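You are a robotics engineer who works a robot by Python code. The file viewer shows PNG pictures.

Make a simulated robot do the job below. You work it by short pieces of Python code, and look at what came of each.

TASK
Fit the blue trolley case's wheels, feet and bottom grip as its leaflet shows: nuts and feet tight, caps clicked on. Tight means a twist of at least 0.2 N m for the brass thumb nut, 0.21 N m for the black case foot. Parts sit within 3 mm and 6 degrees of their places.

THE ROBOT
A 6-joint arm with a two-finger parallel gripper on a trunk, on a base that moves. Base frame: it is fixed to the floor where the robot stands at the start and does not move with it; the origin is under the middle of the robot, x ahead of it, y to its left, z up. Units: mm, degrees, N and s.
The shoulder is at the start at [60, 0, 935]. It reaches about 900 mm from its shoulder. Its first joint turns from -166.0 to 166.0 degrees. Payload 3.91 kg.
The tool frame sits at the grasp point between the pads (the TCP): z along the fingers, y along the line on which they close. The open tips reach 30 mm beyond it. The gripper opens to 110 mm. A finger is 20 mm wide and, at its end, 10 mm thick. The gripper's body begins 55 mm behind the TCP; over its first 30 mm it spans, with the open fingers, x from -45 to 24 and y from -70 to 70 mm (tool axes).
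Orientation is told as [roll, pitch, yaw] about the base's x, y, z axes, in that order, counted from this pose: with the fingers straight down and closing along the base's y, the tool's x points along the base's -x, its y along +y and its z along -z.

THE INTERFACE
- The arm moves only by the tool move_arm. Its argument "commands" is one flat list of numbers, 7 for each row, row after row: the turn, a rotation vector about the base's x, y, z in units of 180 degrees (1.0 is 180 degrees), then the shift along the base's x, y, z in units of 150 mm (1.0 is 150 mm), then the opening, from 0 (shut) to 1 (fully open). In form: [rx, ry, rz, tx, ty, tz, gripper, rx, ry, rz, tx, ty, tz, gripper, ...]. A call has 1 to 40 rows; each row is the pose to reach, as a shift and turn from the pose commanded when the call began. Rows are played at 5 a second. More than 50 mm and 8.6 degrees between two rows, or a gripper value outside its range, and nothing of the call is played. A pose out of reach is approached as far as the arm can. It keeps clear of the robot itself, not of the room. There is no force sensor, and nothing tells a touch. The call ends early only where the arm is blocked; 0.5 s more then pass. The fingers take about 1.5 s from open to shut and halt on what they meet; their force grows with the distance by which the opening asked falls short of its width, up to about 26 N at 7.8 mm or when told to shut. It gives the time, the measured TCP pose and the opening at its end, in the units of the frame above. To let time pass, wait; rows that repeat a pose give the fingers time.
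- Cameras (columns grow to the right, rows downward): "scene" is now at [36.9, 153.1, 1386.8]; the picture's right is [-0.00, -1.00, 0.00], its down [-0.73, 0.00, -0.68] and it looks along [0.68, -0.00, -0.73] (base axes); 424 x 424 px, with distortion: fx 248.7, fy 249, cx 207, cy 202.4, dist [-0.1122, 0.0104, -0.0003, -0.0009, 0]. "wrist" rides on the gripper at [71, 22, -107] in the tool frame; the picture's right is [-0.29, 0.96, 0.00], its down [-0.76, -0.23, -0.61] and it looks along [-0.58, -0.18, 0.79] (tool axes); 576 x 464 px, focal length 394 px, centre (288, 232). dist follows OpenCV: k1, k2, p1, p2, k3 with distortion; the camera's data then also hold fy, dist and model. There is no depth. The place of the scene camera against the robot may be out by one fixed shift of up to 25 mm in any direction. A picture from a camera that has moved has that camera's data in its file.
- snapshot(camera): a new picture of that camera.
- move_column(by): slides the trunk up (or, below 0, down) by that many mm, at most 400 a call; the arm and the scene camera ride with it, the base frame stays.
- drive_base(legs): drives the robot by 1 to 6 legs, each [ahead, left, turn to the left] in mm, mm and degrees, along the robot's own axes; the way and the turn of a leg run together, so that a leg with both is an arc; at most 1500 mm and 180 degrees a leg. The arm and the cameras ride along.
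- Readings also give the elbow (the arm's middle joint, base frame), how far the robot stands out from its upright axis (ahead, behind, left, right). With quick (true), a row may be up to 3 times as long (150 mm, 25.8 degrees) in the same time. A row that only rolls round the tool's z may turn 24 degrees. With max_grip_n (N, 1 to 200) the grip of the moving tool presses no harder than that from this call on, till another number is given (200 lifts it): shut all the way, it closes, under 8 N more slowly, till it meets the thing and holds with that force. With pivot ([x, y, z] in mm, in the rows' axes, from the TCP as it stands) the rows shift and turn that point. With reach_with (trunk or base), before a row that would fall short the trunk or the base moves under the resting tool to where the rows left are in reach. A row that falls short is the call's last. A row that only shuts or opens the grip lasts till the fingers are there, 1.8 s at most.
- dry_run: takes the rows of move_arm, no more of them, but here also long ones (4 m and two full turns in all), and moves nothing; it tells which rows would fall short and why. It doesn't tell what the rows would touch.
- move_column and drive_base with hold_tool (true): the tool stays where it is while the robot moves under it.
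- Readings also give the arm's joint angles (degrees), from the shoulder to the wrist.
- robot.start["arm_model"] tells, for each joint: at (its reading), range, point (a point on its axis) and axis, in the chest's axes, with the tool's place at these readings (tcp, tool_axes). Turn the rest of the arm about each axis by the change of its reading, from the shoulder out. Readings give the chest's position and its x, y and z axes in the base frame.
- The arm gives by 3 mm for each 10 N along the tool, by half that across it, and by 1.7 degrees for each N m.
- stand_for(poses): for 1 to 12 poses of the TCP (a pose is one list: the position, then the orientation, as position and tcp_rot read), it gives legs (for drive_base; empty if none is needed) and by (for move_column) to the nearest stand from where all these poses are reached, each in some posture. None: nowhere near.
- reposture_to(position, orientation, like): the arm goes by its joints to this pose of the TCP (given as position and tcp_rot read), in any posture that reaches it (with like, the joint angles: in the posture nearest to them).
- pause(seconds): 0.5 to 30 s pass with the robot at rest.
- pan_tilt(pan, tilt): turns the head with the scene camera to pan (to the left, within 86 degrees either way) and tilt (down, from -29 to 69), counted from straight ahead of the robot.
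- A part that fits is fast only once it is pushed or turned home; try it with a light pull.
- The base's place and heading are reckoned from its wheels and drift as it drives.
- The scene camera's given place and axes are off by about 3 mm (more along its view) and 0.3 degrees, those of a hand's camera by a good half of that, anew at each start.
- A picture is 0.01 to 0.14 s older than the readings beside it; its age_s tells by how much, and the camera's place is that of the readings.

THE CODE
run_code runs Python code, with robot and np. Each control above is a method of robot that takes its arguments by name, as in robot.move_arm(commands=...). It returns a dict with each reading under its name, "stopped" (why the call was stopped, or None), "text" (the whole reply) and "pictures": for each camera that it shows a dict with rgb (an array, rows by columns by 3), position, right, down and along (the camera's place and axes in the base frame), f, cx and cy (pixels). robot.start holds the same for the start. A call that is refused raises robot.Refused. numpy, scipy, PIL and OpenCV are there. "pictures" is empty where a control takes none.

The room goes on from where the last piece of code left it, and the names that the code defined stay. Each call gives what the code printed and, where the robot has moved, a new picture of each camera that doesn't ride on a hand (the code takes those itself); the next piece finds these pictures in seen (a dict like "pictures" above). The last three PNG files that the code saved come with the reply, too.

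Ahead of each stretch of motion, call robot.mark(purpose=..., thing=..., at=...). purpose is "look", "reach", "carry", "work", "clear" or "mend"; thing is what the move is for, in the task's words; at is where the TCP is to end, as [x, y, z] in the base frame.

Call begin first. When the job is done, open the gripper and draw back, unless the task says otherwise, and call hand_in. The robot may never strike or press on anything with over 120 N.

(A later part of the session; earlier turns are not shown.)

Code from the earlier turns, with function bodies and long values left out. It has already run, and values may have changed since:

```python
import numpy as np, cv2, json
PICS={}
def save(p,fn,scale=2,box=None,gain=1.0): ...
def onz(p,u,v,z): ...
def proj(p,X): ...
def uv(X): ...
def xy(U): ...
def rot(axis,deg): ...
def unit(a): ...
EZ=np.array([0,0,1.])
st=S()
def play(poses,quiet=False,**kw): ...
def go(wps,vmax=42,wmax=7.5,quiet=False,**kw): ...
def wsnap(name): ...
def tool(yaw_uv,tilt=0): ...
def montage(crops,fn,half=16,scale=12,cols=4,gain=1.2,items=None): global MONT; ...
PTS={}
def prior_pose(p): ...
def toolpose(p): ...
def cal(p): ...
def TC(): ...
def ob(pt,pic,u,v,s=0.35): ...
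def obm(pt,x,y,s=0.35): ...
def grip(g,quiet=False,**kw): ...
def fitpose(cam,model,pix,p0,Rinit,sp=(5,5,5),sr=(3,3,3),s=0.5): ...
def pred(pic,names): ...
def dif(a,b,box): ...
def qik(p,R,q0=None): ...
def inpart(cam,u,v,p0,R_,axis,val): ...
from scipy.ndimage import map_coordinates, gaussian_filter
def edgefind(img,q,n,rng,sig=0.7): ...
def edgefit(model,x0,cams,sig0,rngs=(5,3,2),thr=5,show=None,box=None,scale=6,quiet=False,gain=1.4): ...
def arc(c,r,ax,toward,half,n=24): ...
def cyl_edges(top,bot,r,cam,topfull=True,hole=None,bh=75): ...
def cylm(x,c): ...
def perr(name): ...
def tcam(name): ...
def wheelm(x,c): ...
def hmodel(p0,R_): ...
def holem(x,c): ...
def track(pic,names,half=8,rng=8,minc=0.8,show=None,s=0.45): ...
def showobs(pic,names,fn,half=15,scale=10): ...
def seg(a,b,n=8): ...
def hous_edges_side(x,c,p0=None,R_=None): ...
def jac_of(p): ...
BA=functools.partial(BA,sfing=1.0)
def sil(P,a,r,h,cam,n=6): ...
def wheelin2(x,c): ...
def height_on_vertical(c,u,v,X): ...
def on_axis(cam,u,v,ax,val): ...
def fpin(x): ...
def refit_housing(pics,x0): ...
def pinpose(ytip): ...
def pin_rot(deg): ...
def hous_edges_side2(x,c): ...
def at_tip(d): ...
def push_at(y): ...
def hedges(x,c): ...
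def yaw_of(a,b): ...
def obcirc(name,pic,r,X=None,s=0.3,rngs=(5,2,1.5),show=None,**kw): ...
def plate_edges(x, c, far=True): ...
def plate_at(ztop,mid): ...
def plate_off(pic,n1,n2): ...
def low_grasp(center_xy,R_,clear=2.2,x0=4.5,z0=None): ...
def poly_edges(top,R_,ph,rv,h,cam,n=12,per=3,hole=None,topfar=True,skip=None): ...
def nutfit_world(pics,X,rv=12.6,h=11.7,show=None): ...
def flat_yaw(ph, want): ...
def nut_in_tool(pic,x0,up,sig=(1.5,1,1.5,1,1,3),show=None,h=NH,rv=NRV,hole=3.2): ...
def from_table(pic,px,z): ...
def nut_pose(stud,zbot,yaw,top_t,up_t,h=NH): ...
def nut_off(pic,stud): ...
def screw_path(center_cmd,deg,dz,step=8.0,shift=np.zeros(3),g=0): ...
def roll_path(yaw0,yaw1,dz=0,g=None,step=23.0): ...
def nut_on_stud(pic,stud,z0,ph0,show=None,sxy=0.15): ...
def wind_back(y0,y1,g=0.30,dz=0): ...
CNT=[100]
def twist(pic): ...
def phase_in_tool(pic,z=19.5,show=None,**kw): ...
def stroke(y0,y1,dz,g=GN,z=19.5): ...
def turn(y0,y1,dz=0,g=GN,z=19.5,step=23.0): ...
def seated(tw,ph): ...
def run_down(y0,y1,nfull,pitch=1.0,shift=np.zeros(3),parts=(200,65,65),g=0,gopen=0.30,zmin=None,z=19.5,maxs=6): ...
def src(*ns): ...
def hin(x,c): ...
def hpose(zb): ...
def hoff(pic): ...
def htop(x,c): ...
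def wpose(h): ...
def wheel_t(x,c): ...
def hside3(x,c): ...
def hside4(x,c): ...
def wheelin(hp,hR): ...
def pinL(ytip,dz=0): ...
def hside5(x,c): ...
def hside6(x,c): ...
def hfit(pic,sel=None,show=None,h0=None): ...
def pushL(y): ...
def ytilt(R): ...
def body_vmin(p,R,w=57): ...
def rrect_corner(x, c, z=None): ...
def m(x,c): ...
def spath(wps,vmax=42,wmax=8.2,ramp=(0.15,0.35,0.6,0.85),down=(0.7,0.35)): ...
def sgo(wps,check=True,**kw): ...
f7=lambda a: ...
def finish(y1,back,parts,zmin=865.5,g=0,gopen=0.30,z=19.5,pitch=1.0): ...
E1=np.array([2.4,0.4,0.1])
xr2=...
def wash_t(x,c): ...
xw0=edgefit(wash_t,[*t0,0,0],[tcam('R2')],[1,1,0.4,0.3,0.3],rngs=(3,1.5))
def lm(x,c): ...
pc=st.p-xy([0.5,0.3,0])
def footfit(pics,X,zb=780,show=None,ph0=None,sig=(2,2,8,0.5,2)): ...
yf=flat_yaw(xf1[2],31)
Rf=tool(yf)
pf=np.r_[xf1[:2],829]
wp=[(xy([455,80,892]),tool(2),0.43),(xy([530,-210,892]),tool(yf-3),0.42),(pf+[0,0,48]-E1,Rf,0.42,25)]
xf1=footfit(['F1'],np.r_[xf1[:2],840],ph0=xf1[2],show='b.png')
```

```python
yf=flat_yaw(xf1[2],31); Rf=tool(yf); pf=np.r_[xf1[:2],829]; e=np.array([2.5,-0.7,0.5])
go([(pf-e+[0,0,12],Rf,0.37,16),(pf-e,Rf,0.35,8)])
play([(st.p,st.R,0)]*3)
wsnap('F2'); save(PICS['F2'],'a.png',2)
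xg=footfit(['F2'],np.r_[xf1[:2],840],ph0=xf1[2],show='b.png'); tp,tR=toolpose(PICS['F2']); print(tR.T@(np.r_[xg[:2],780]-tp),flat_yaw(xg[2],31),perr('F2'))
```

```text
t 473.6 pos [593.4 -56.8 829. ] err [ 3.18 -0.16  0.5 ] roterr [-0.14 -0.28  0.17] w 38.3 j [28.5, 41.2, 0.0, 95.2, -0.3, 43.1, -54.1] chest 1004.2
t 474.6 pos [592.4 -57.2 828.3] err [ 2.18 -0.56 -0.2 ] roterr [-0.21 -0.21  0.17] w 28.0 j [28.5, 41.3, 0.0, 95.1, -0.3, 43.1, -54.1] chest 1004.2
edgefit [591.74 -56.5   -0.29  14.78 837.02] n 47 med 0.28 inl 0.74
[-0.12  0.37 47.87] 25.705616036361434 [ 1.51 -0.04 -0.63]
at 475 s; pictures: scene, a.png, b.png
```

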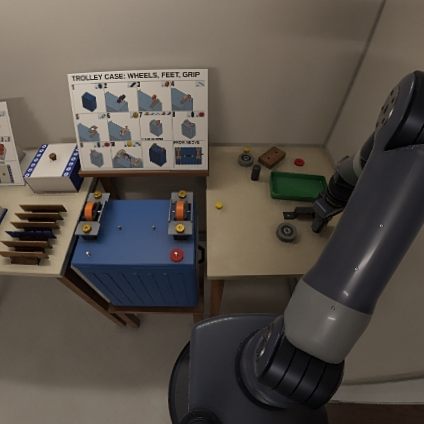

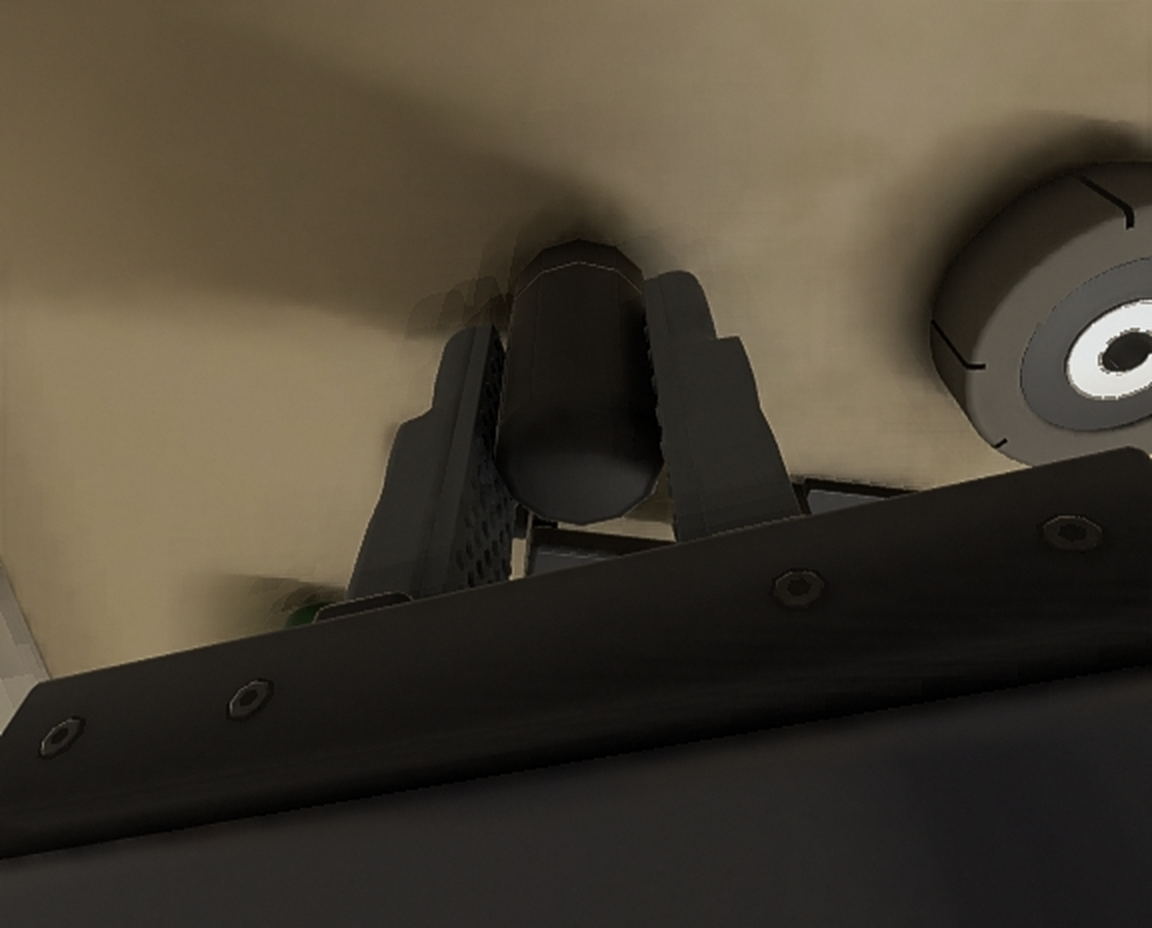

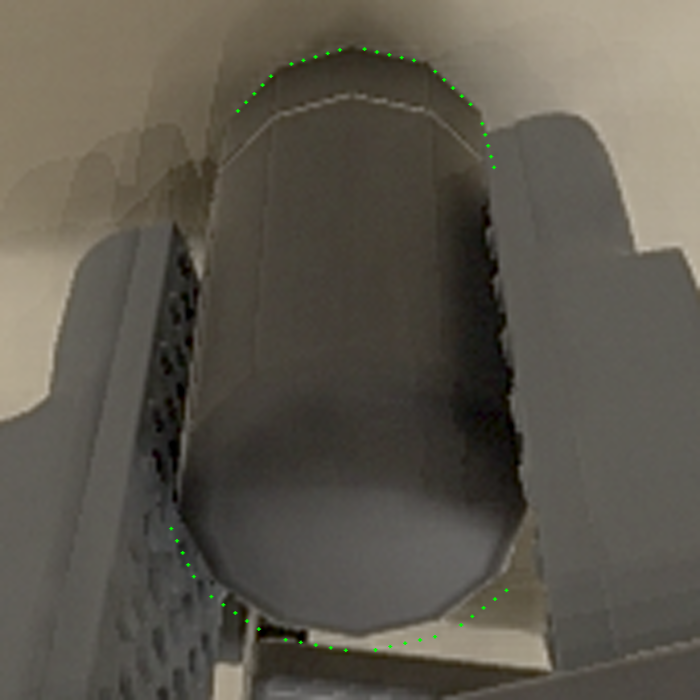

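```python
FRV,FH=14.55,56.3
def foot_t(x,c):
    # bottom centre in the tool, tilt about y, about x, phase
    F=rot([0,1,0],x[3])@rot([1,0,0],x[4]); t=np.radians(15+x[5]+np.arange(13)*30); V=np.stack([np.cos(t),np.sin(t),0*t],1)*FRV
    B=x[:3]+V@F.T; T=x[:3]+(V+[0,0,-FH])@F.T
    return [seg(B[i],B[i+1],6) for i in(10,11,0,1)]+[seg(T[i],T[i+1],6) for i in(4,5,6,7)]
xft0=edgefit(foot_t,[0,0.2,48,0,0,0],[tcam('F2')],[1,1,0.3,0.3,0.3,2],rngs=(4,2,1.5),thr=3,show='b.png',gain=1.8)
sF=PTS['fRt']; Y0=203; Rh_=tool(Y0); ph_=np.r_[sF[:2],sF[2]+8]-Rh_@xft0[:3]; print(uv(ph_),qik(ph_,Rh_))
robot.mark(purpose='carry',thing='black foot (right)',at=(ph_+[0,0,-10]).tolist())
wp=[(st.p+[0,0,8],Rf,0,5),(st.p+xy([-4,4,45]),tool(yf+5),0,20),(xy([500,-130,905]),tool(80),0),(xy([455,40,908]),tool(140),0),(xy([443,165,900]),tool(190),0),(ph_-E1+[0,0,10],Rh_,0,20),(ph_-E1,Rh_,0,8)]
sgo(wp,ramp=(0.5,))
wsnap('F3'); save(PICS['F3'],'a.png',2)
xft=edgefit(foot_t,xft0,[tcam('F3')],[1,0.4,3,3,0.5,2],rngs=(6,3,1.5),thr=3,show='c.png',gain=1.8)
```

```text
edgefit [ 0.01  0.53 48.11 -0.51 -1.68 -0.62] n 47 med 0.24 inl 0.87
[442.43 185.61 871.46] (array([ -39.,   28.,  108.,    0.,   44., -164.]), np.float64(0.0), 363)
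28 every row is in reach
t 480.7 pos [357.9 320.2 871.5] err [2.4  1.06 0.14] roterr [ 0.16  0.28 -0.  ] w 28.0 j [-39.3, 28.1, 0.0, 107.9, 0.3, 43.8, -164.1] chest 1003.9
edgefit [-0.68  0.15 50.25  0.81 -0.82 -0.42] n 48 med 0.2 inl 0.94
at 481 s; pictures: scene, b.png, a.png, c.png
```

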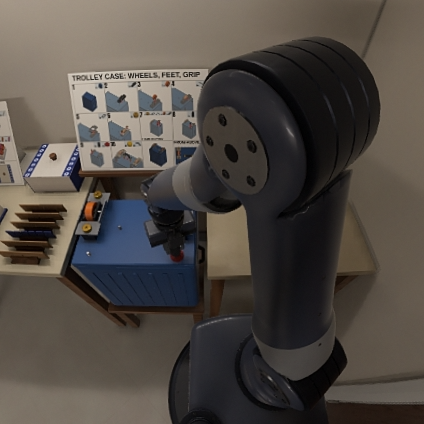

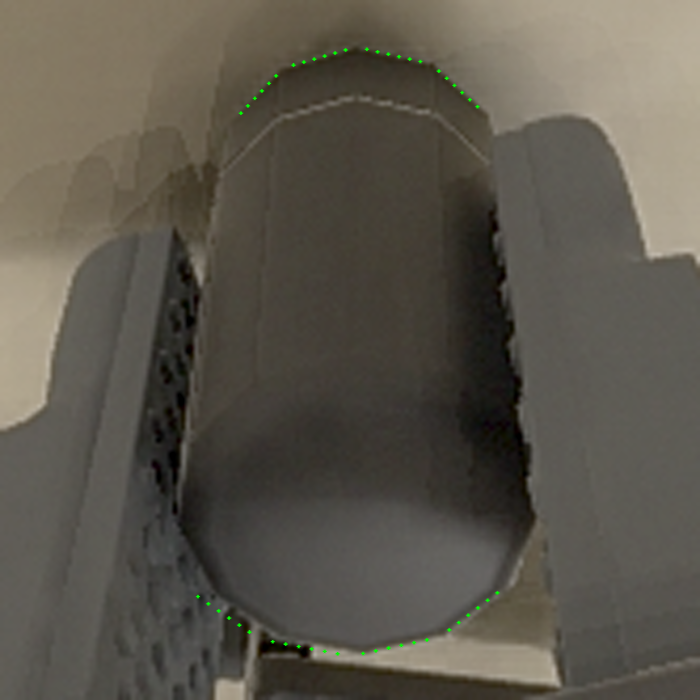

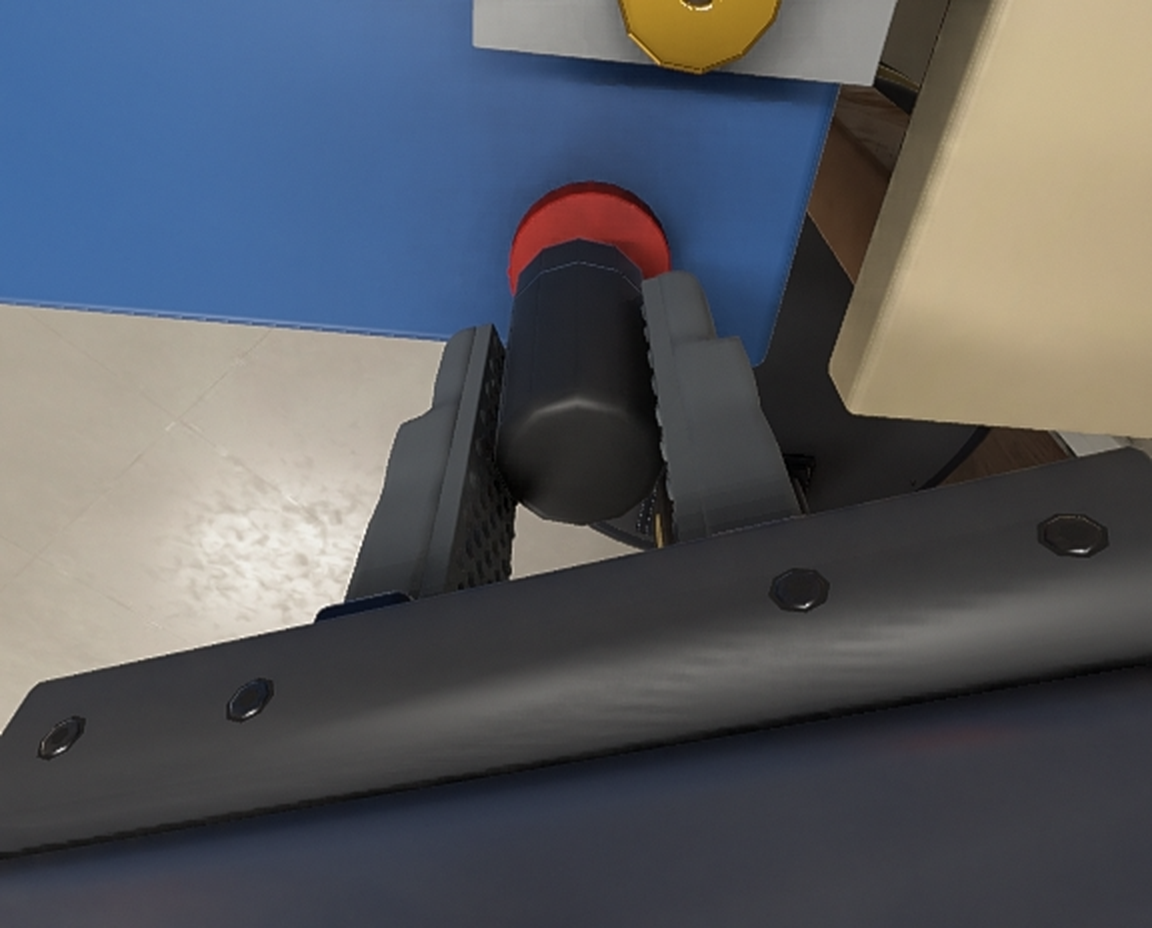

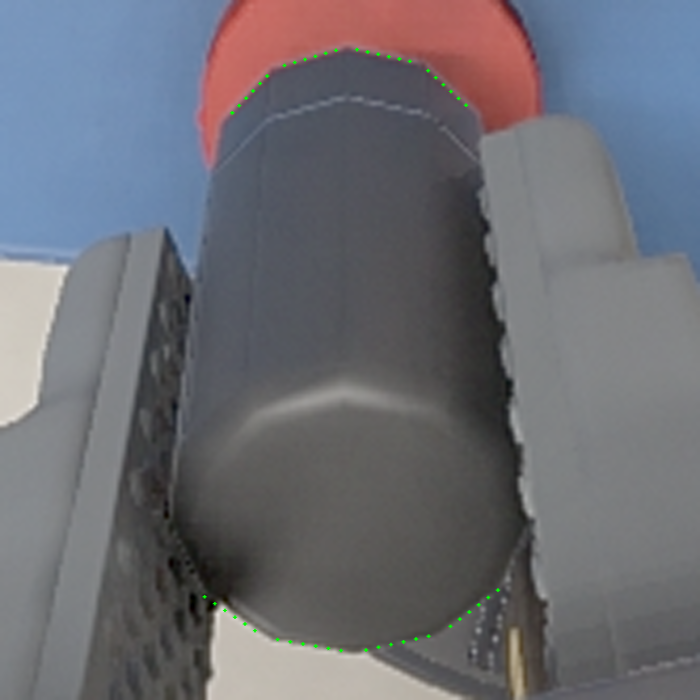

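```python
FT=np.array([0.0,0.35,48.1])
xwR=edgefit(lambda x,c:cyl_edges([x[0],x[1],x[3]],[x[0],x[1],x[3]-7.55],x[2],c),[*sF[:2],18.87,807.9],[cal('R5')],[2,2,0.05,0.4],rngs=(4,2,1.5)); print('washer - stud',uv(np.r_[xwR[:2],0]-np.r_[sF[:2],0]))
def wloc(pic,xw,half=60):
    c=cal(pic); W=np.r_[xw[:2],xw[3]]
    x=edgefit(lambda x,c:[arc(W+x,18.87,EZ,c['position'],half+25,30),arc(W+x-[0,0,7.55],18.87,EZ,c['position'],half,24)],[0,0,0],[c],[0.7,0.7,0.4],rngs=(4,2,1.5)); return x
montage(pred('F3',['pR_a']),'a.png',half=14,scale=12,cols=1)
d=wloc('F3',xwR); tp,tR=toolpose(PICS['F3']); o=tp+tR@FT-d-sF; print(uv(d),'foot bottom - stud tip',uv(o),perr('F3'))
```

```text
edgefit [358.36 318.35  18.85 807.77] n 72 med 0.14 inl 0.99
washer - stud [-0.17 -0.79  0.  ]
edgefit [ 0.22  0.17 -0.09] n 54 med 0.21 inl 1.0
[ 0.27  0.09 -0.09] foot bottom - stud tip [-0.15  1.3   8.15] [2.33 1.5  0.15]
at 481 s; pictures: a.png
```

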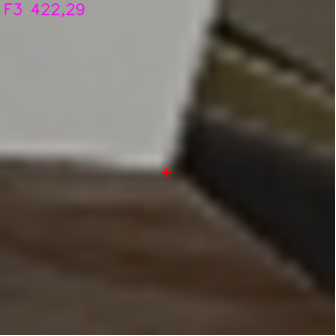

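```python
robot.mark(purpose='work',thing='black foot (right)',at=(st.p+[0,0,-12.5]).tolist())
pc=st.p-o*[0.9,0.9,0]
play([(pc+[0,0,dz],st.R,0) for dz in(-2,-5,-7.5,-9.5,-11.3,-12.6)])
wsnap('F4'); save(PICS['F4'],'a.png',2)
def foot_off(pic,xw,stud):
    c=cal(pic); tp,tR=toolpose(PICS[pic]); o=tp+tR@FT-stud; print('foot bottom - stud tip',uv(o),'gap to washer',round((tp+tR@FT)[2]-xw[3],2),'err',perr(pic)); return o
o=foot_off('F4',xwR,sF); print(dif('F3','F4',(262,125,318,250)))
```

```text
t 482.1 pos [358.8 318.7 861.2] err [2.79 0.63 2.44] roterr [ 0.15  0.13 -0.1 ] w 28.0 j [-39.2, 29.6, 0.0, 108.4, 0.1, 41.9, -163.9] chest 1004.0
foot bottom - stud tip [ 0.28 -0.19 -2.55] gap to washer 5.03 err [2.4  1.11 2.14]
(array([ 0.2 , -0.67], dtype=float32), 0.988)
at 482 s; pictures: scene, a.png
```

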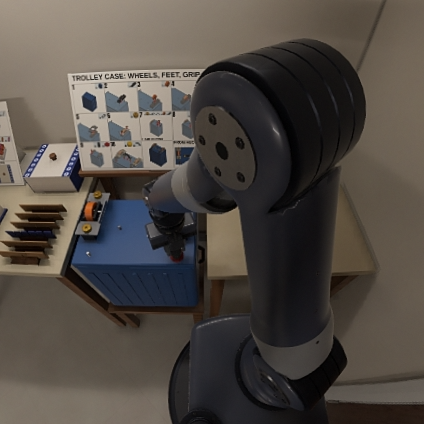

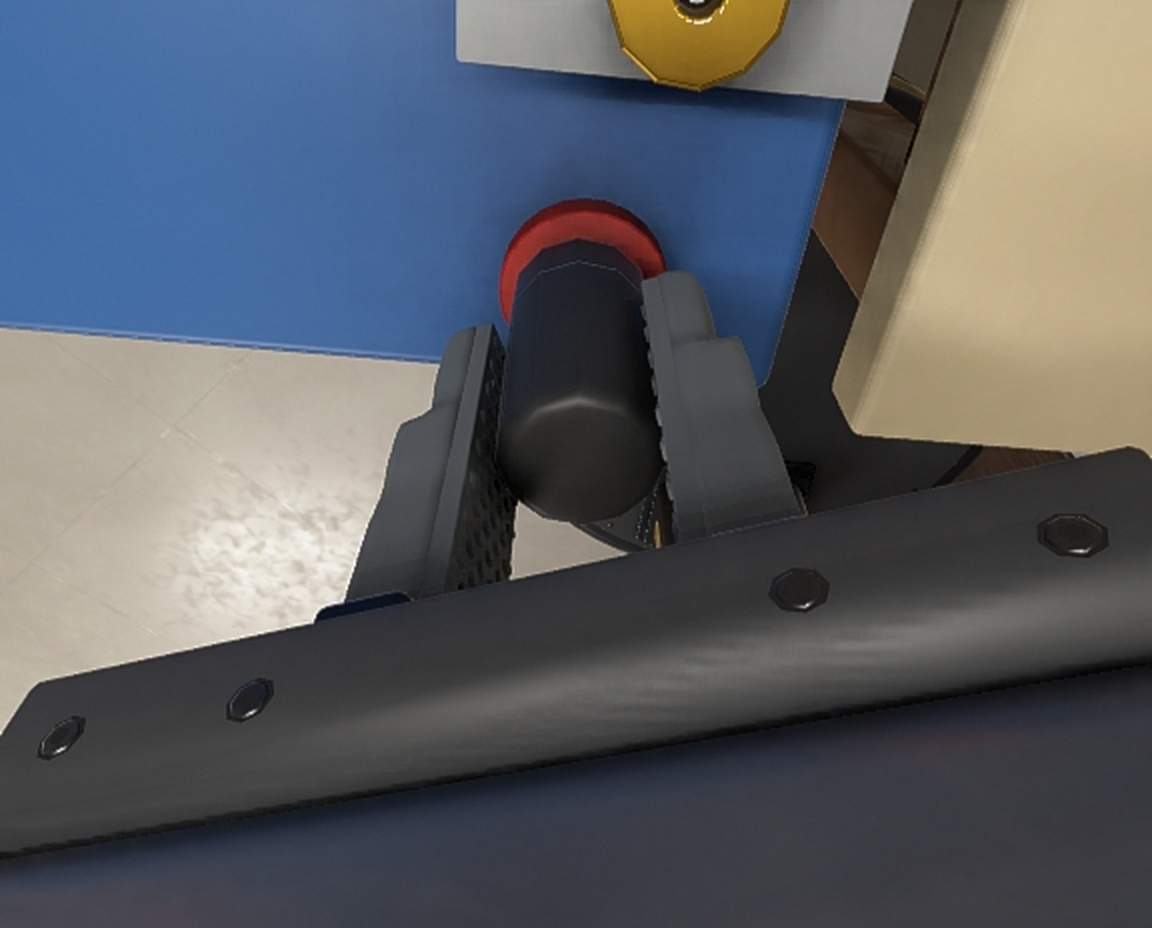

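```python
def fturn(y0,y1,dz=0,step=23.0):
    play(roll_path(y0,y1,dz=dz,g=0,step=step),quiet=True)
    CNT[0]+=1; n=f'T{CNT[0]}'; wsnap(n); tw=twist(n); ph=foot_phase(n)
    print(n,'yaw',round(y1,1),'t',st.last['time_s'],'w',st.last['gripper_width'],'twist',tw,'phase',ph,'err',perr(n),'z',st.p[2].round(1),'j6',st.last['joint angles'][6]); return n,tw,ph
def foot_phase(pic,z=None):
    c=tcam(pic); img=gaussian_filter(c['rgb'].astype(float),(0.6,0.6,0)); z=FT[2] if z is None else z
    x=edgefit(lambda x,c:[arc(np.r_[x[:2],z],14.3,EZ,[100,0,0],55,30)],[0,0.3],[c],[1.5,0.3],rngs=(6,3,2),thr=3,quiet=True); sc=[]
    for ph in range(-15,15):
        t=np.radians(15+ph+np.arange(13)*30); V=np.r_[x,z]+FRV*np.stack([np.cos(t),-np.sin(t),0*t],1)
        Q=[proj(c,seg(V[i],V[i+1],9)) for i in(10,11,0,1)]
        N=np.vstack([np.tile(unit(q[-1]-q[0])[::-1]*[1,-1],(len(q),1)) for q in Q]); s_,g=edgefind(img,np.vstack(Q),N,2)
        s_=s_.reshape(-1,9); sc.append(np.mean(np.minimum(np.abs(s_-np.median(s_,1)[:,None]),0.8)))
    return int(np.argmin(sc))-15
print(foot_phase('F2'),foot_phase('F3'),foot_phase('F4'))
y0=203; y1=y0-330
n,tw,ph=fturn(y0,y1,dz=-0.2,step=16)
o=foot_off(n,xwR,sF); save(PICS[n],'a.png',2)
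```

```text
0 1 1
T128 yaw -127 t 486.9 w 28.0 twist [-0.1  -0.13 -0.04] phase 0 err [2.09 0.71 0.58] z 858.6 j6 166.0
foot bottom - stud tip [ 0.11 -0.3  -4.31] gap to washer 3.27 err [2.09 0.71 0.58]
at 487 s; pictures: scene, a.png
```

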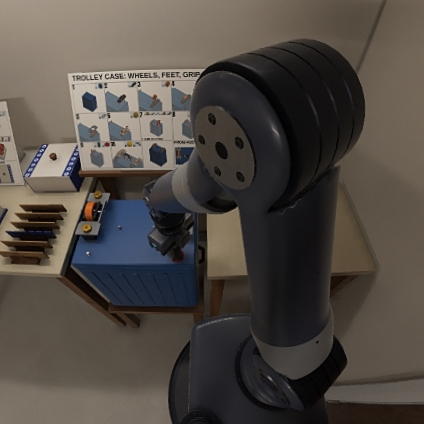

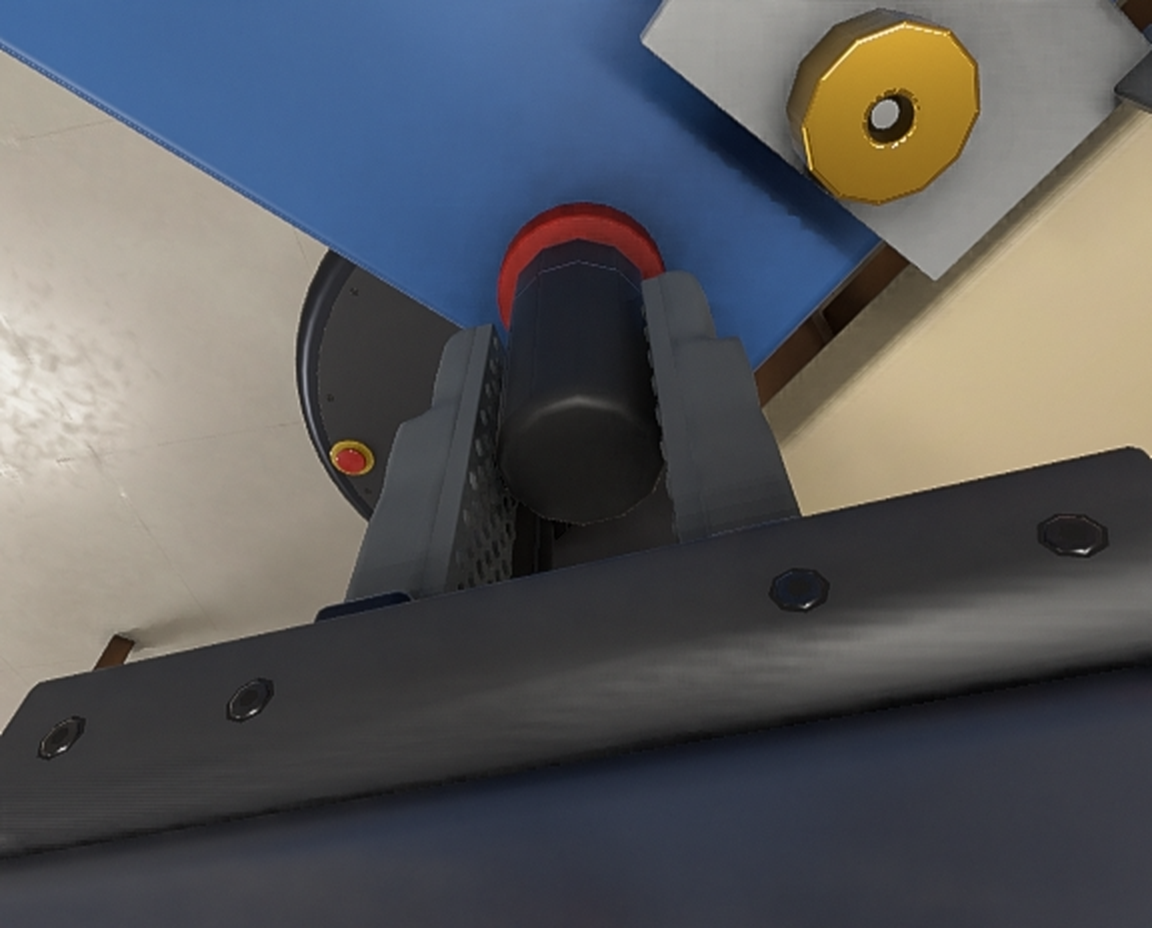

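```python
def foot_gap(pic,xw,stud):
    c=cal(pic); W=np.r_[xw[:2],xw[3]]
    d=edgefit(lambda x,c:[arc(W+x,18.87,EZ,c['position'],70,30),arc(W+x-[0,0,7.55],18.87,EZ,c['position'],60,24)],[0,0,0],[c],[0.5,0.5,0.5],rngs=(4,2,1.5),quiet=True)
    S_=stud+d
    z=edgefit(lambda x,c:[arc(np.r_[S_[:2],x[0]],14.32,EZ,c['position'],55,30)],[W[2]+2.5],[c],[3],rngs=(5,3,1.5),thr=3,quiet=True)[0]
    return round(z-W[2]-d[2],2)
print([foot_gap(n_,xwR,sF) for n_ in('F4',n)])
for i in range(2):
    wind_back(y1,y0,g=0.34); play([(st.p,tool(y0),0)]*2,quiet=True)
    n,tw,ph=fturn(y0,y1,dz=-1.15); gp=foot_gap(n,xwR,sF); print('gap',gp)
    if seated(tw,ph) or gp<1.2: break
save(PICS[n],'a.png',4,(200,80,380,280))
```

```text
[np.float64(4.47), np.float64(3.35)]
t 491.4 pos [358.8 319.1 859.2] err [2.79 1.03 0.64] roterr [-0.14  0.01  0.2 ] w 37.0 j [-39.0, 29.9, 0.0, 108.5, 0.1, 41.7, -164.4] chest 1003.9
T129 yaw -127 t 496.0 w 27.9 twist [-0.    0.01  0.13] phase -1 err [1.71 0.46 1.11] z 857.4 j6 165.9
gap 2.2
t 500.2 pos [359.9 319.3 858.3] err [3.89 1.23 0.89] roterr [-0.05  0.36  0.2 ] w 37.1 j [-39.1, 30.3, 0.0, 108.2, 0.3, 41.7, -164.5] chest 1003.9
T130 yaw -127 t 504.5 w 28.0 twist [0.1  0.1  0.26] phase -1 err [2.2  1.55 0.44] z 856.3 j6 165.7
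gap 1.09
at 504 s; pictures: scene, a.png
```

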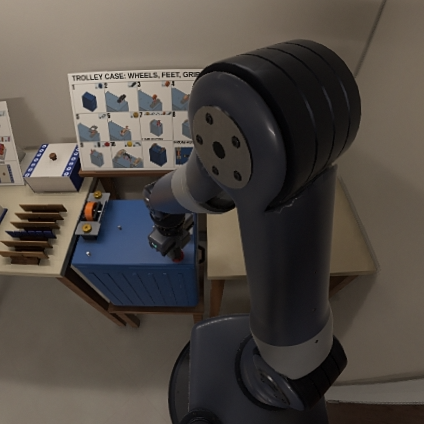

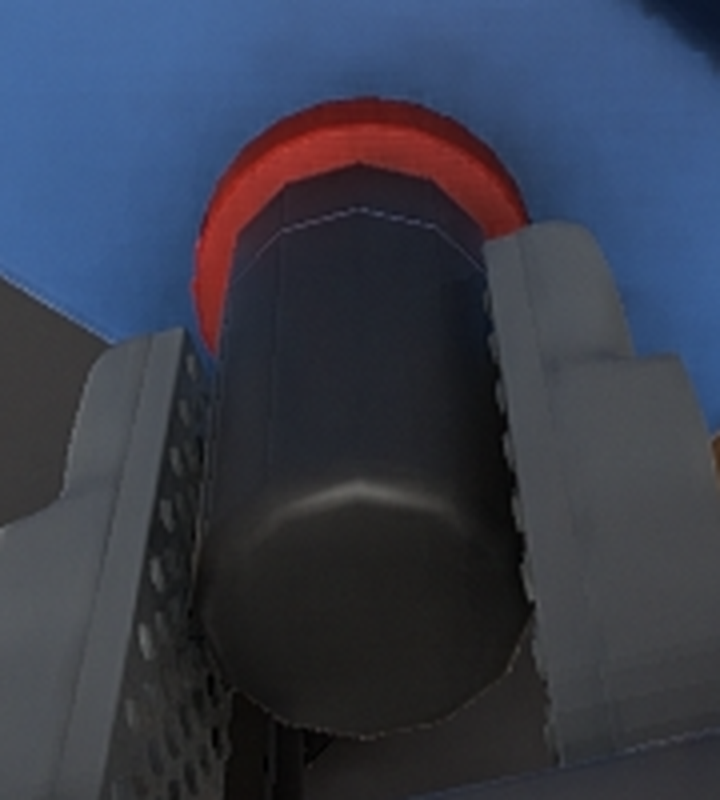

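```python
def fseated(tw,ph): return abs(ph)>=4 or tw.mean()>0.45
def ffinish(y1,back,parts,xw,stud):
    y=y1+back; wind_back(y1,y,g=0.34); play([(st.p,tool(y),0)]*2,quiet=True)
    for d in parts:
        n,tw,ph=fturn(y,y-d,dz=-1.25*d/360,step=23 if d>60 else 12); y-=d; print('   gap',foot_gap(n,xw,stud))
        if fseated(tw,ph): return n,y,True
    return n,y,False
n,y,ok=ffinish(y1,330,(240,45,45),xwR,sF)
save(PICS[n],'a.png',4,(200,80,380,280))
```

```text
t 508.9 pos [359.1 317.7 857.6] err [ 3.09 -0.37  1.34] roterr [ 0.07 -0.07  0.3 ] w 37.1 j [-39.1, 29.9, 0.0, 108.7, 0.0, 41.2, -164.3] chest 1003.9
T131 yaw -37 t 512.4 w 27.8 twist [-0.3  -0.43 -0.24] phase 0 err [3.02 1.04 0.51] z 855.4 j6 76.1
   gap 0.97
T132 yaw -82 t 513.7 w 27.8 twist [-0.3  -0.51 -0.34] phase 0 err [2.44 1.7  0.14] z 855.3 j6 121.2
   gap 0.21
T133 yaw -127 t 515.0 w 27.8 twist [-0.3  -0.46 -0.37] phase 0 err [1.87 1.56 0.52] z 855.1 j6 166.3
   gap -0.14
at 515 s; pictures: scene, a.png
```

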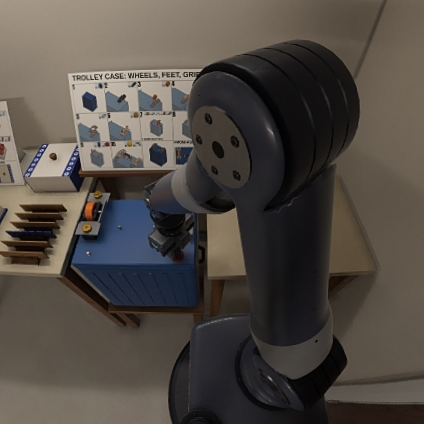

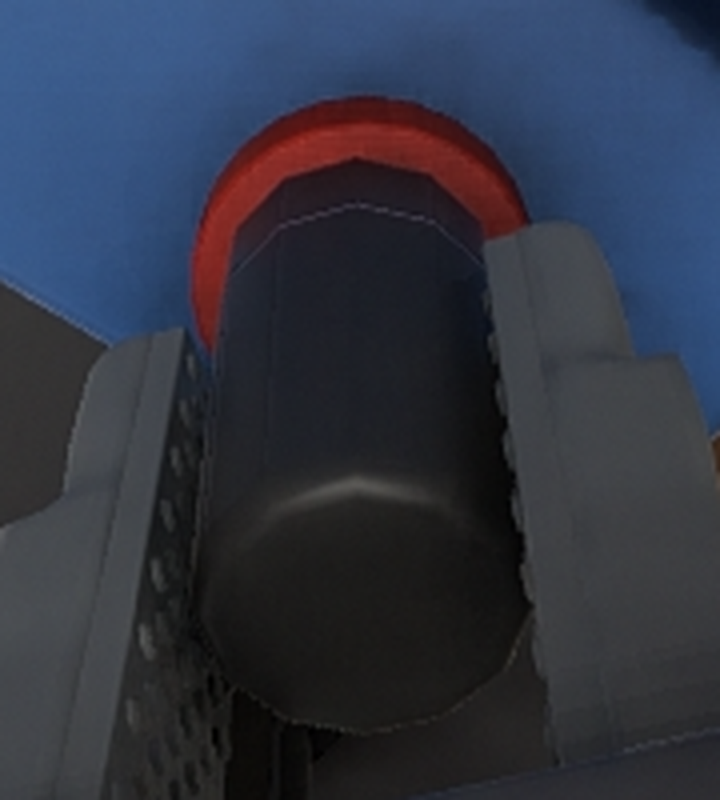

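```python
def ffinish(y1,back,parts,xw,stud):
    y=y1+back; wind_back(y1,y,g=0.34); play([(st.p,tool(y),0)]*2,quiet=True)
    for d in parts:
        n,tw,ph=fturn(y,y-d,dz=-1.25*d/360,step=23 if d>60 else 8); y-=d
        if fseated(tw,ph): return n,y,True
    return n,y,False
n,y,ok=ffinish(y1,240,(100,20,20,20,20,20,20,20),xwR,sF)
save(PICS[n],'a.png',4,(200,80,380,280))
```

```text
t 518.4 pos [360.6 318.4 856. ] err [4.59 0.33 0.88] roterr [-0.15 -0.13  0.2 ] w 37.1 j [-39.2, 30.3, 0.0, 108.5, -0.3, 41.2, -74.0] chest 1003.9
T134 yaw 13 t 520.7 w 28.0 twist [-0.1  -0.18  0.03] phase -1 err [1.07 0.57 0.2 ] z 854.8 j6 26.0
T135 yaw -7 t 521.7 w 28.0 twist [0.3  0.23 0.35] phase -1 err [1.55 0.85 0.03] z 854.7 j6 45.6
T136 yaw -27 t 522.8 w 28.0 twist [0.7  0.64 0.73] phase 6 err [2.2  0.96 0.09] z 854.6 j6 64.8
at 523 s; pictures: scene, a.png
```

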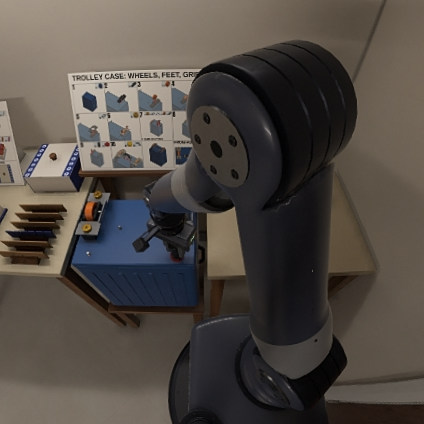

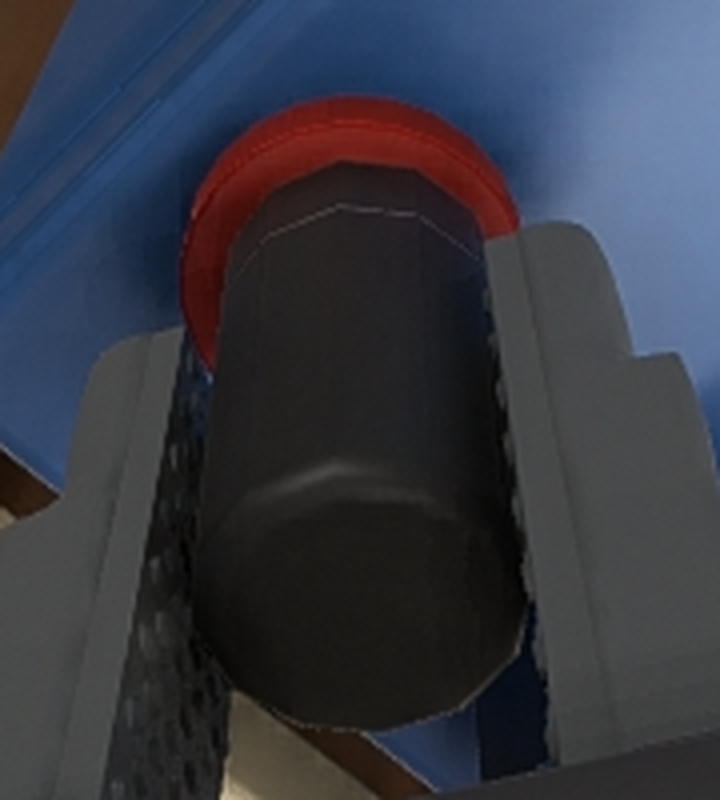

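```python
robot.mark(purpose='clear',thing='black foot (right)',at=(st.p+[0,0,60]).tolist())
grip(0.35,quiet=True)
go([(st.p+[0,0,58],st.R,0.40,22)],quiet=True)
wsnap('F5'); save(PICS['F5'],'c.png',1.5)
W2=np.r_[xr2[:2],787.5]; Rr=tool(-20,12); pr=low_grasp(W2,Rr,clear=0.0,x0=5); print(uv(pr),qik(pr,Rr),qik(pr-Rr[:,2]*50,Rr))
robot.mark(purpose='reach',thing='red washer (left)',at=pr.tolist())
wp=[(xy([480,120,925]),tool(-26,2),0.43),(xy([650,-70,920]),tool(-23,8),0.46),(xy([805,-235,895]),tool(-20,12),0.48),(pr-Rr[:,2]*50-E1,Rr,0.48,25)]
sgo(wp,ramp=(0.5,))
wsnap('R6'); save(PICS['R6'],'a.png',2)
```

```text
[ 844.61 -258.78  811.35] (array([18., 77., 25., -1., 66.,  2.]), np.float64(0.0), 671) (array([18., 71., 29., -1., 68.,  2.]), np.float64(0.0), 663)
17 every row is in reach
t 528.5 pos [873.2  29.7 860.8] err [ 3.15 -0.37  0.64] roterr [-0.19  0.2  -0.04] w 52.3 j [17.5, 71.0, 0.0, 29.2, -0.7, 67.9, 2.6] chest 1004.1
at 528 s; pictures: scene, c.png, a.png
```

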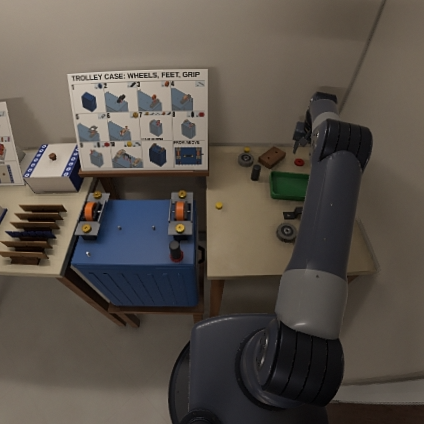

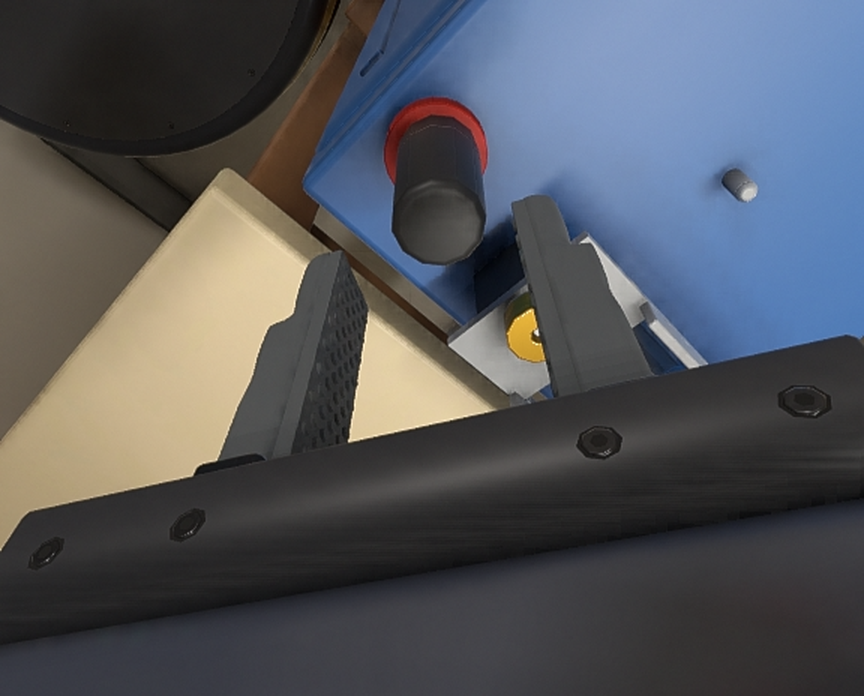

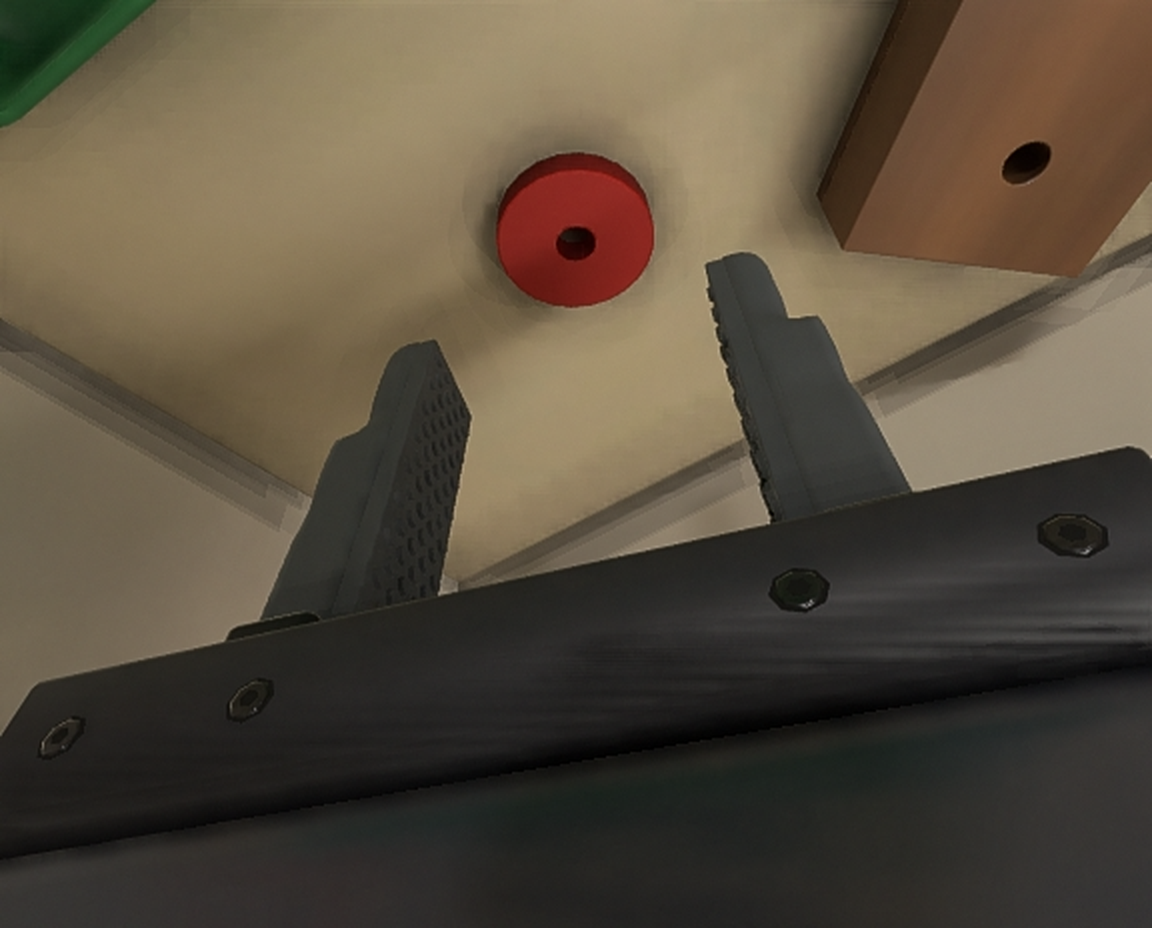

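```python
obcirc('red2','R6',4.72); obcirc('pin2h','R6',4.6); ob('blk3','R6',844/2,248/2,0.5); BA(only=['red2'])
W2=PTS['red2'].copy(); pr=low_grasp(W2,Rr,clear=0.0,x0=5); e=(perr('R6')*2+E1)/3; print(uv(pr),perr('R6'))
go([(pr-e-Rr[:,2]*10,Rr,0.45,16),(pr-e,Rr,0.44,5)])
play([(st.p,st.R,0)]*3)
wsnap('R7'); save(PICS['R7'],'b.png',4,(190,100,390,260))
```

```text
circ red2 R6 r 4.74 dpx [-0.91  1.94]
  circ pin2h R6 r 4.67 dpx [-1.08  2.87]
HE [ 2.3  -0.31 -2.03  0.05  0.    0.  ] f -0.0 dq [-0. -0.  0. -0. -0.  0.] fing [-0.22  0.73 -0.7 ] chi2 262.3 px 0.17 tool px 0.87 pose rms [0.41 0.4  0.34 0.01 0.02 0.02]
  red2 [ 846.15 -259.65  787.43] [0.34 0.2  0.41]
[ 844.88 -259.19  811.35] [ 2.8  -0.05 -0.16]
t 530.8 pos [882.2  30.3 811.6] err [1.63 0.4  0.17] roterr [-0.2   0.   -0.14] w 48.6 j [17.5, 77.0, 0.0, 25.7, -0.6, 65.3, 2.6] chest 1004.1
t 532.0 pos [882.   30.2 811.9] err [1.43 0.3  0.47] roterr [-0.1   0.   -0.02] w 36.6 j [17.5, 77.0, 0.0, 25.5, -0.6, 65.6, 2.6] chest 1004.1
at 532 s; pictures: scene, b.png
```

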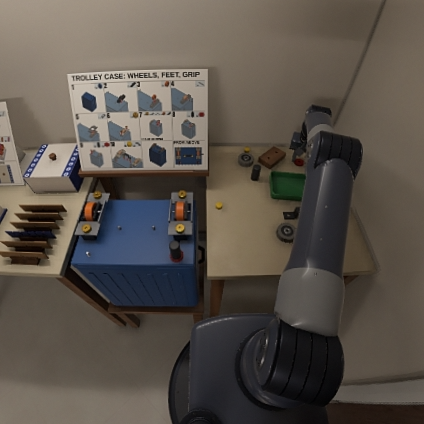

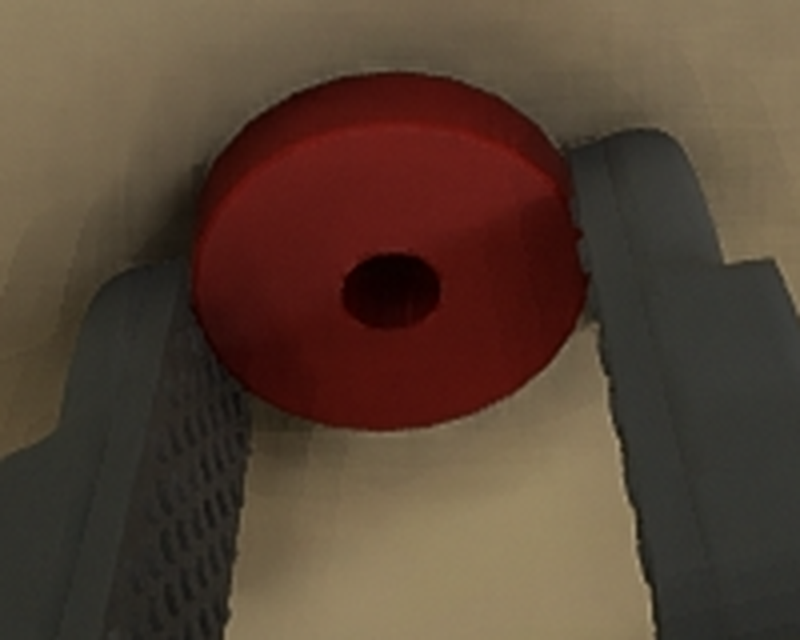

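```python
t0,WUP=from_table('R7',(190+391/4,100+291/4),787.5); print(t0,WUP)
xw0=edgefit(wash_t,[*t0,0,0],[tcam('R7')],[1,1,0.4,0.3,0.3],rngs=(3,1.5))
sF=PTS['fLt']; WT_=(t0+xw0[:3])/2
pw_,Rr2=nut_pose(sF,sF[2]+8,95,WT_,WUP,h=7.55)
robot.mark(purpose='carry',thing='red washer (left)',at=(pw_+[0,0,-23]).tolist())
wp=[(st.p+[0,0,6],Rr,0,4),(st.p+xy([-6,3,35]),Rr,0,14),(xy([790,-190,900]),tool(-8,12),0,32),(xy([650,30,925]),tool(28,12),0),(xy([500,290,922]),tool(75,12),0),(xy([445,415,885]),tool(93,12),0,36),(pw_-E1+[0,0,8],Rr2,0,20),(pw_-E1,Rr2,0,8)]
sgo(wp,ramp=(0.5,))
wsnap('R8'); save(PICS['R8'],'a.png',2)
xw=edgefit(wash_t,xw0,[tcam('R8')],[1,0.4,0.5,3,0.5],rngs=(5,3,1.5))
```

```text
[ 3.11  0.13 24.14] [-0.21 -0.   -0.98]
edgefit [ 3.35  0.22 23.5   0.18 -0.05] n 84 med 0.17 inl 1.0
28 every row is in reach
t 538.8 pos [275.4 551.8 855.4] err [ 3.03 -0.78  0.73] roterr [-0.04 -0.12 -0.12] w 35.6 j [-57.4, 48.0, 0.0, 76.2, 9.9, 46.6, -43.8] chest 1005.3
edgefit [ 3.25  0.17 23.83 -0.5  -0.14] n 84 med 0.19 inl 0.93
at 539 s; pictures: scene, a.png
```

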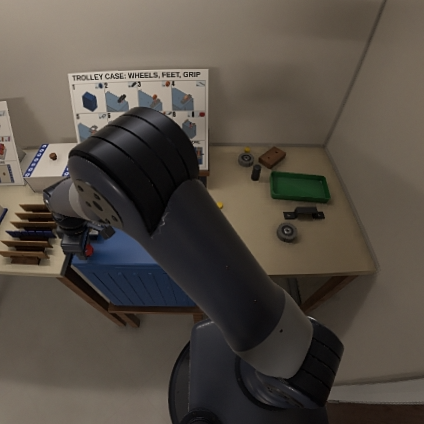

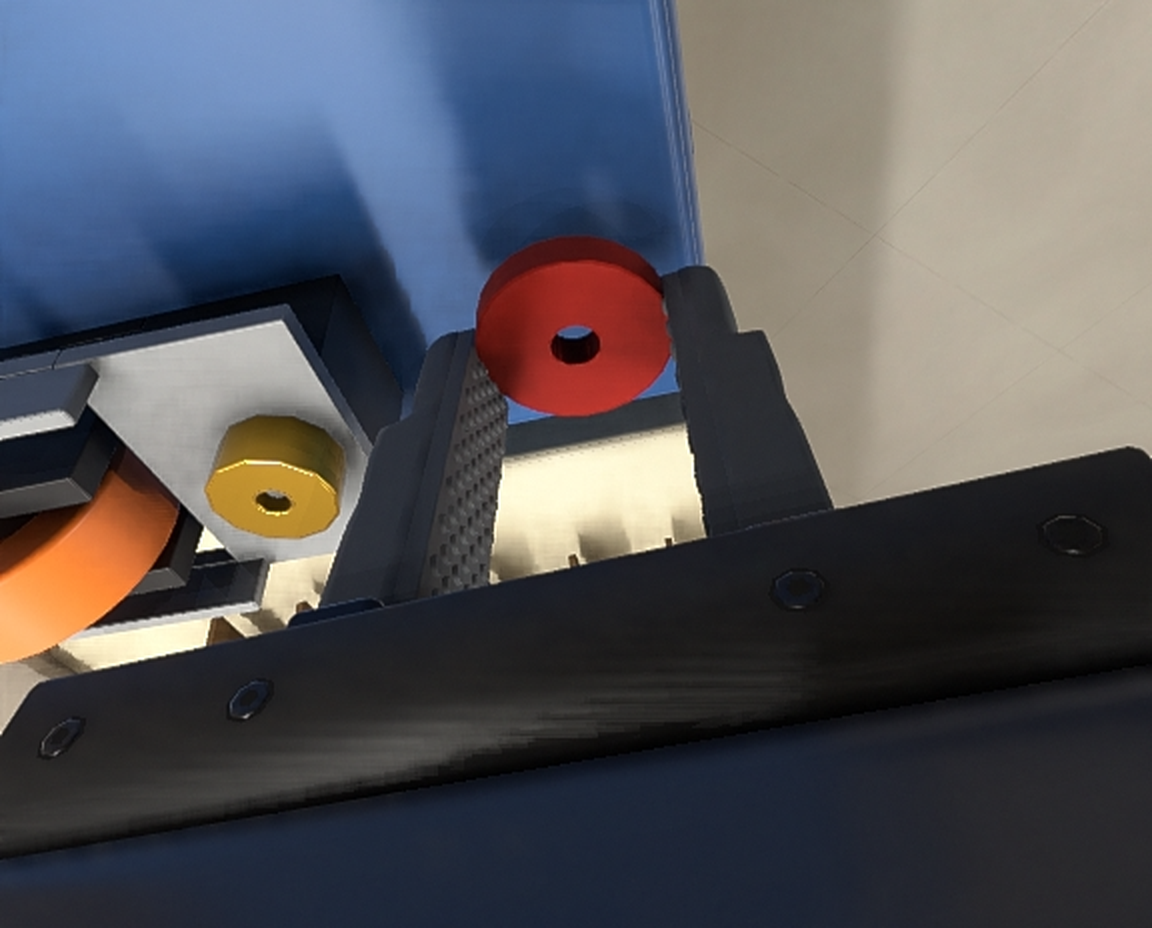

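```python
obcirc('nL2','R8',3.2,X=onz(cal('R8'),274/2,499/2,846.1),show='b.png'); BA(only=['nL','fL'])
sF=PTS['fLt']; tp,tR=toolpose(PICS['R8']); o=tp+tR@(WT_-WUP*7.55)-sF; print(uv(o),perr('R8'))
assert np.linalg.norm(o[:2])<3
pc=st.p-o*[0.9,0.9,0]; dn=o[2]+15.0-0.3
go([(pc+[0,0,-o[2]+3],st.R,0,4),(pc+[0,0,-o[2]-4],st.R,0,3),(pc+[0,0,-dn],st.R,0,4)])
wsnap('R9'); save(PICS['R9'],'a.png',4,(190,100,390,260))
xw=edgefit(wash_t,xw0,[tcam('R9')],[1,0.4,0.5,3,0.5],rngs=(5,3,1.5)); print(perr('R9'))
```

```text
circ nL2 R8 r 3.19 dpx [-0.21  1.63]
HE [ 2.27 -0.28 -1.99  0.06  0.    0.01] f -0.0 dq [-0. -0.  0. -0. -0.  0.] fing [-0.23  0.72 -0.69] chi2 266.6 px 0.17 tool px 0.92 pose rms [0.43 0.4  0.34 0.01 0.02 0.02]
  fLt [439.55 435.15 815.24] [0.21 0.15 0.21]
  nL2 [503.41 446.04 846.11] [0.19 0.18 0.24]
[-0.14 -0.26  7.7 ] [ 2.35  0.12 -0.21]
t 540.9 pos [274.3 553.4 833.1] err [1.89 0.56 0.83] roterr [-0.13 -0.16 -0.22] w 35.6 j [-57.4, 50.3, 0.0, 76.5, 10.3, 44.0, -44.4] chest 1005.3
edgefit [ 3.27  0.19 23.84 -0.05  0.06] n 82 med 0.14 inl 0.88
[1.87 1.07 0.48]
at 541 s; pictures: scene, b.png, a.png
```

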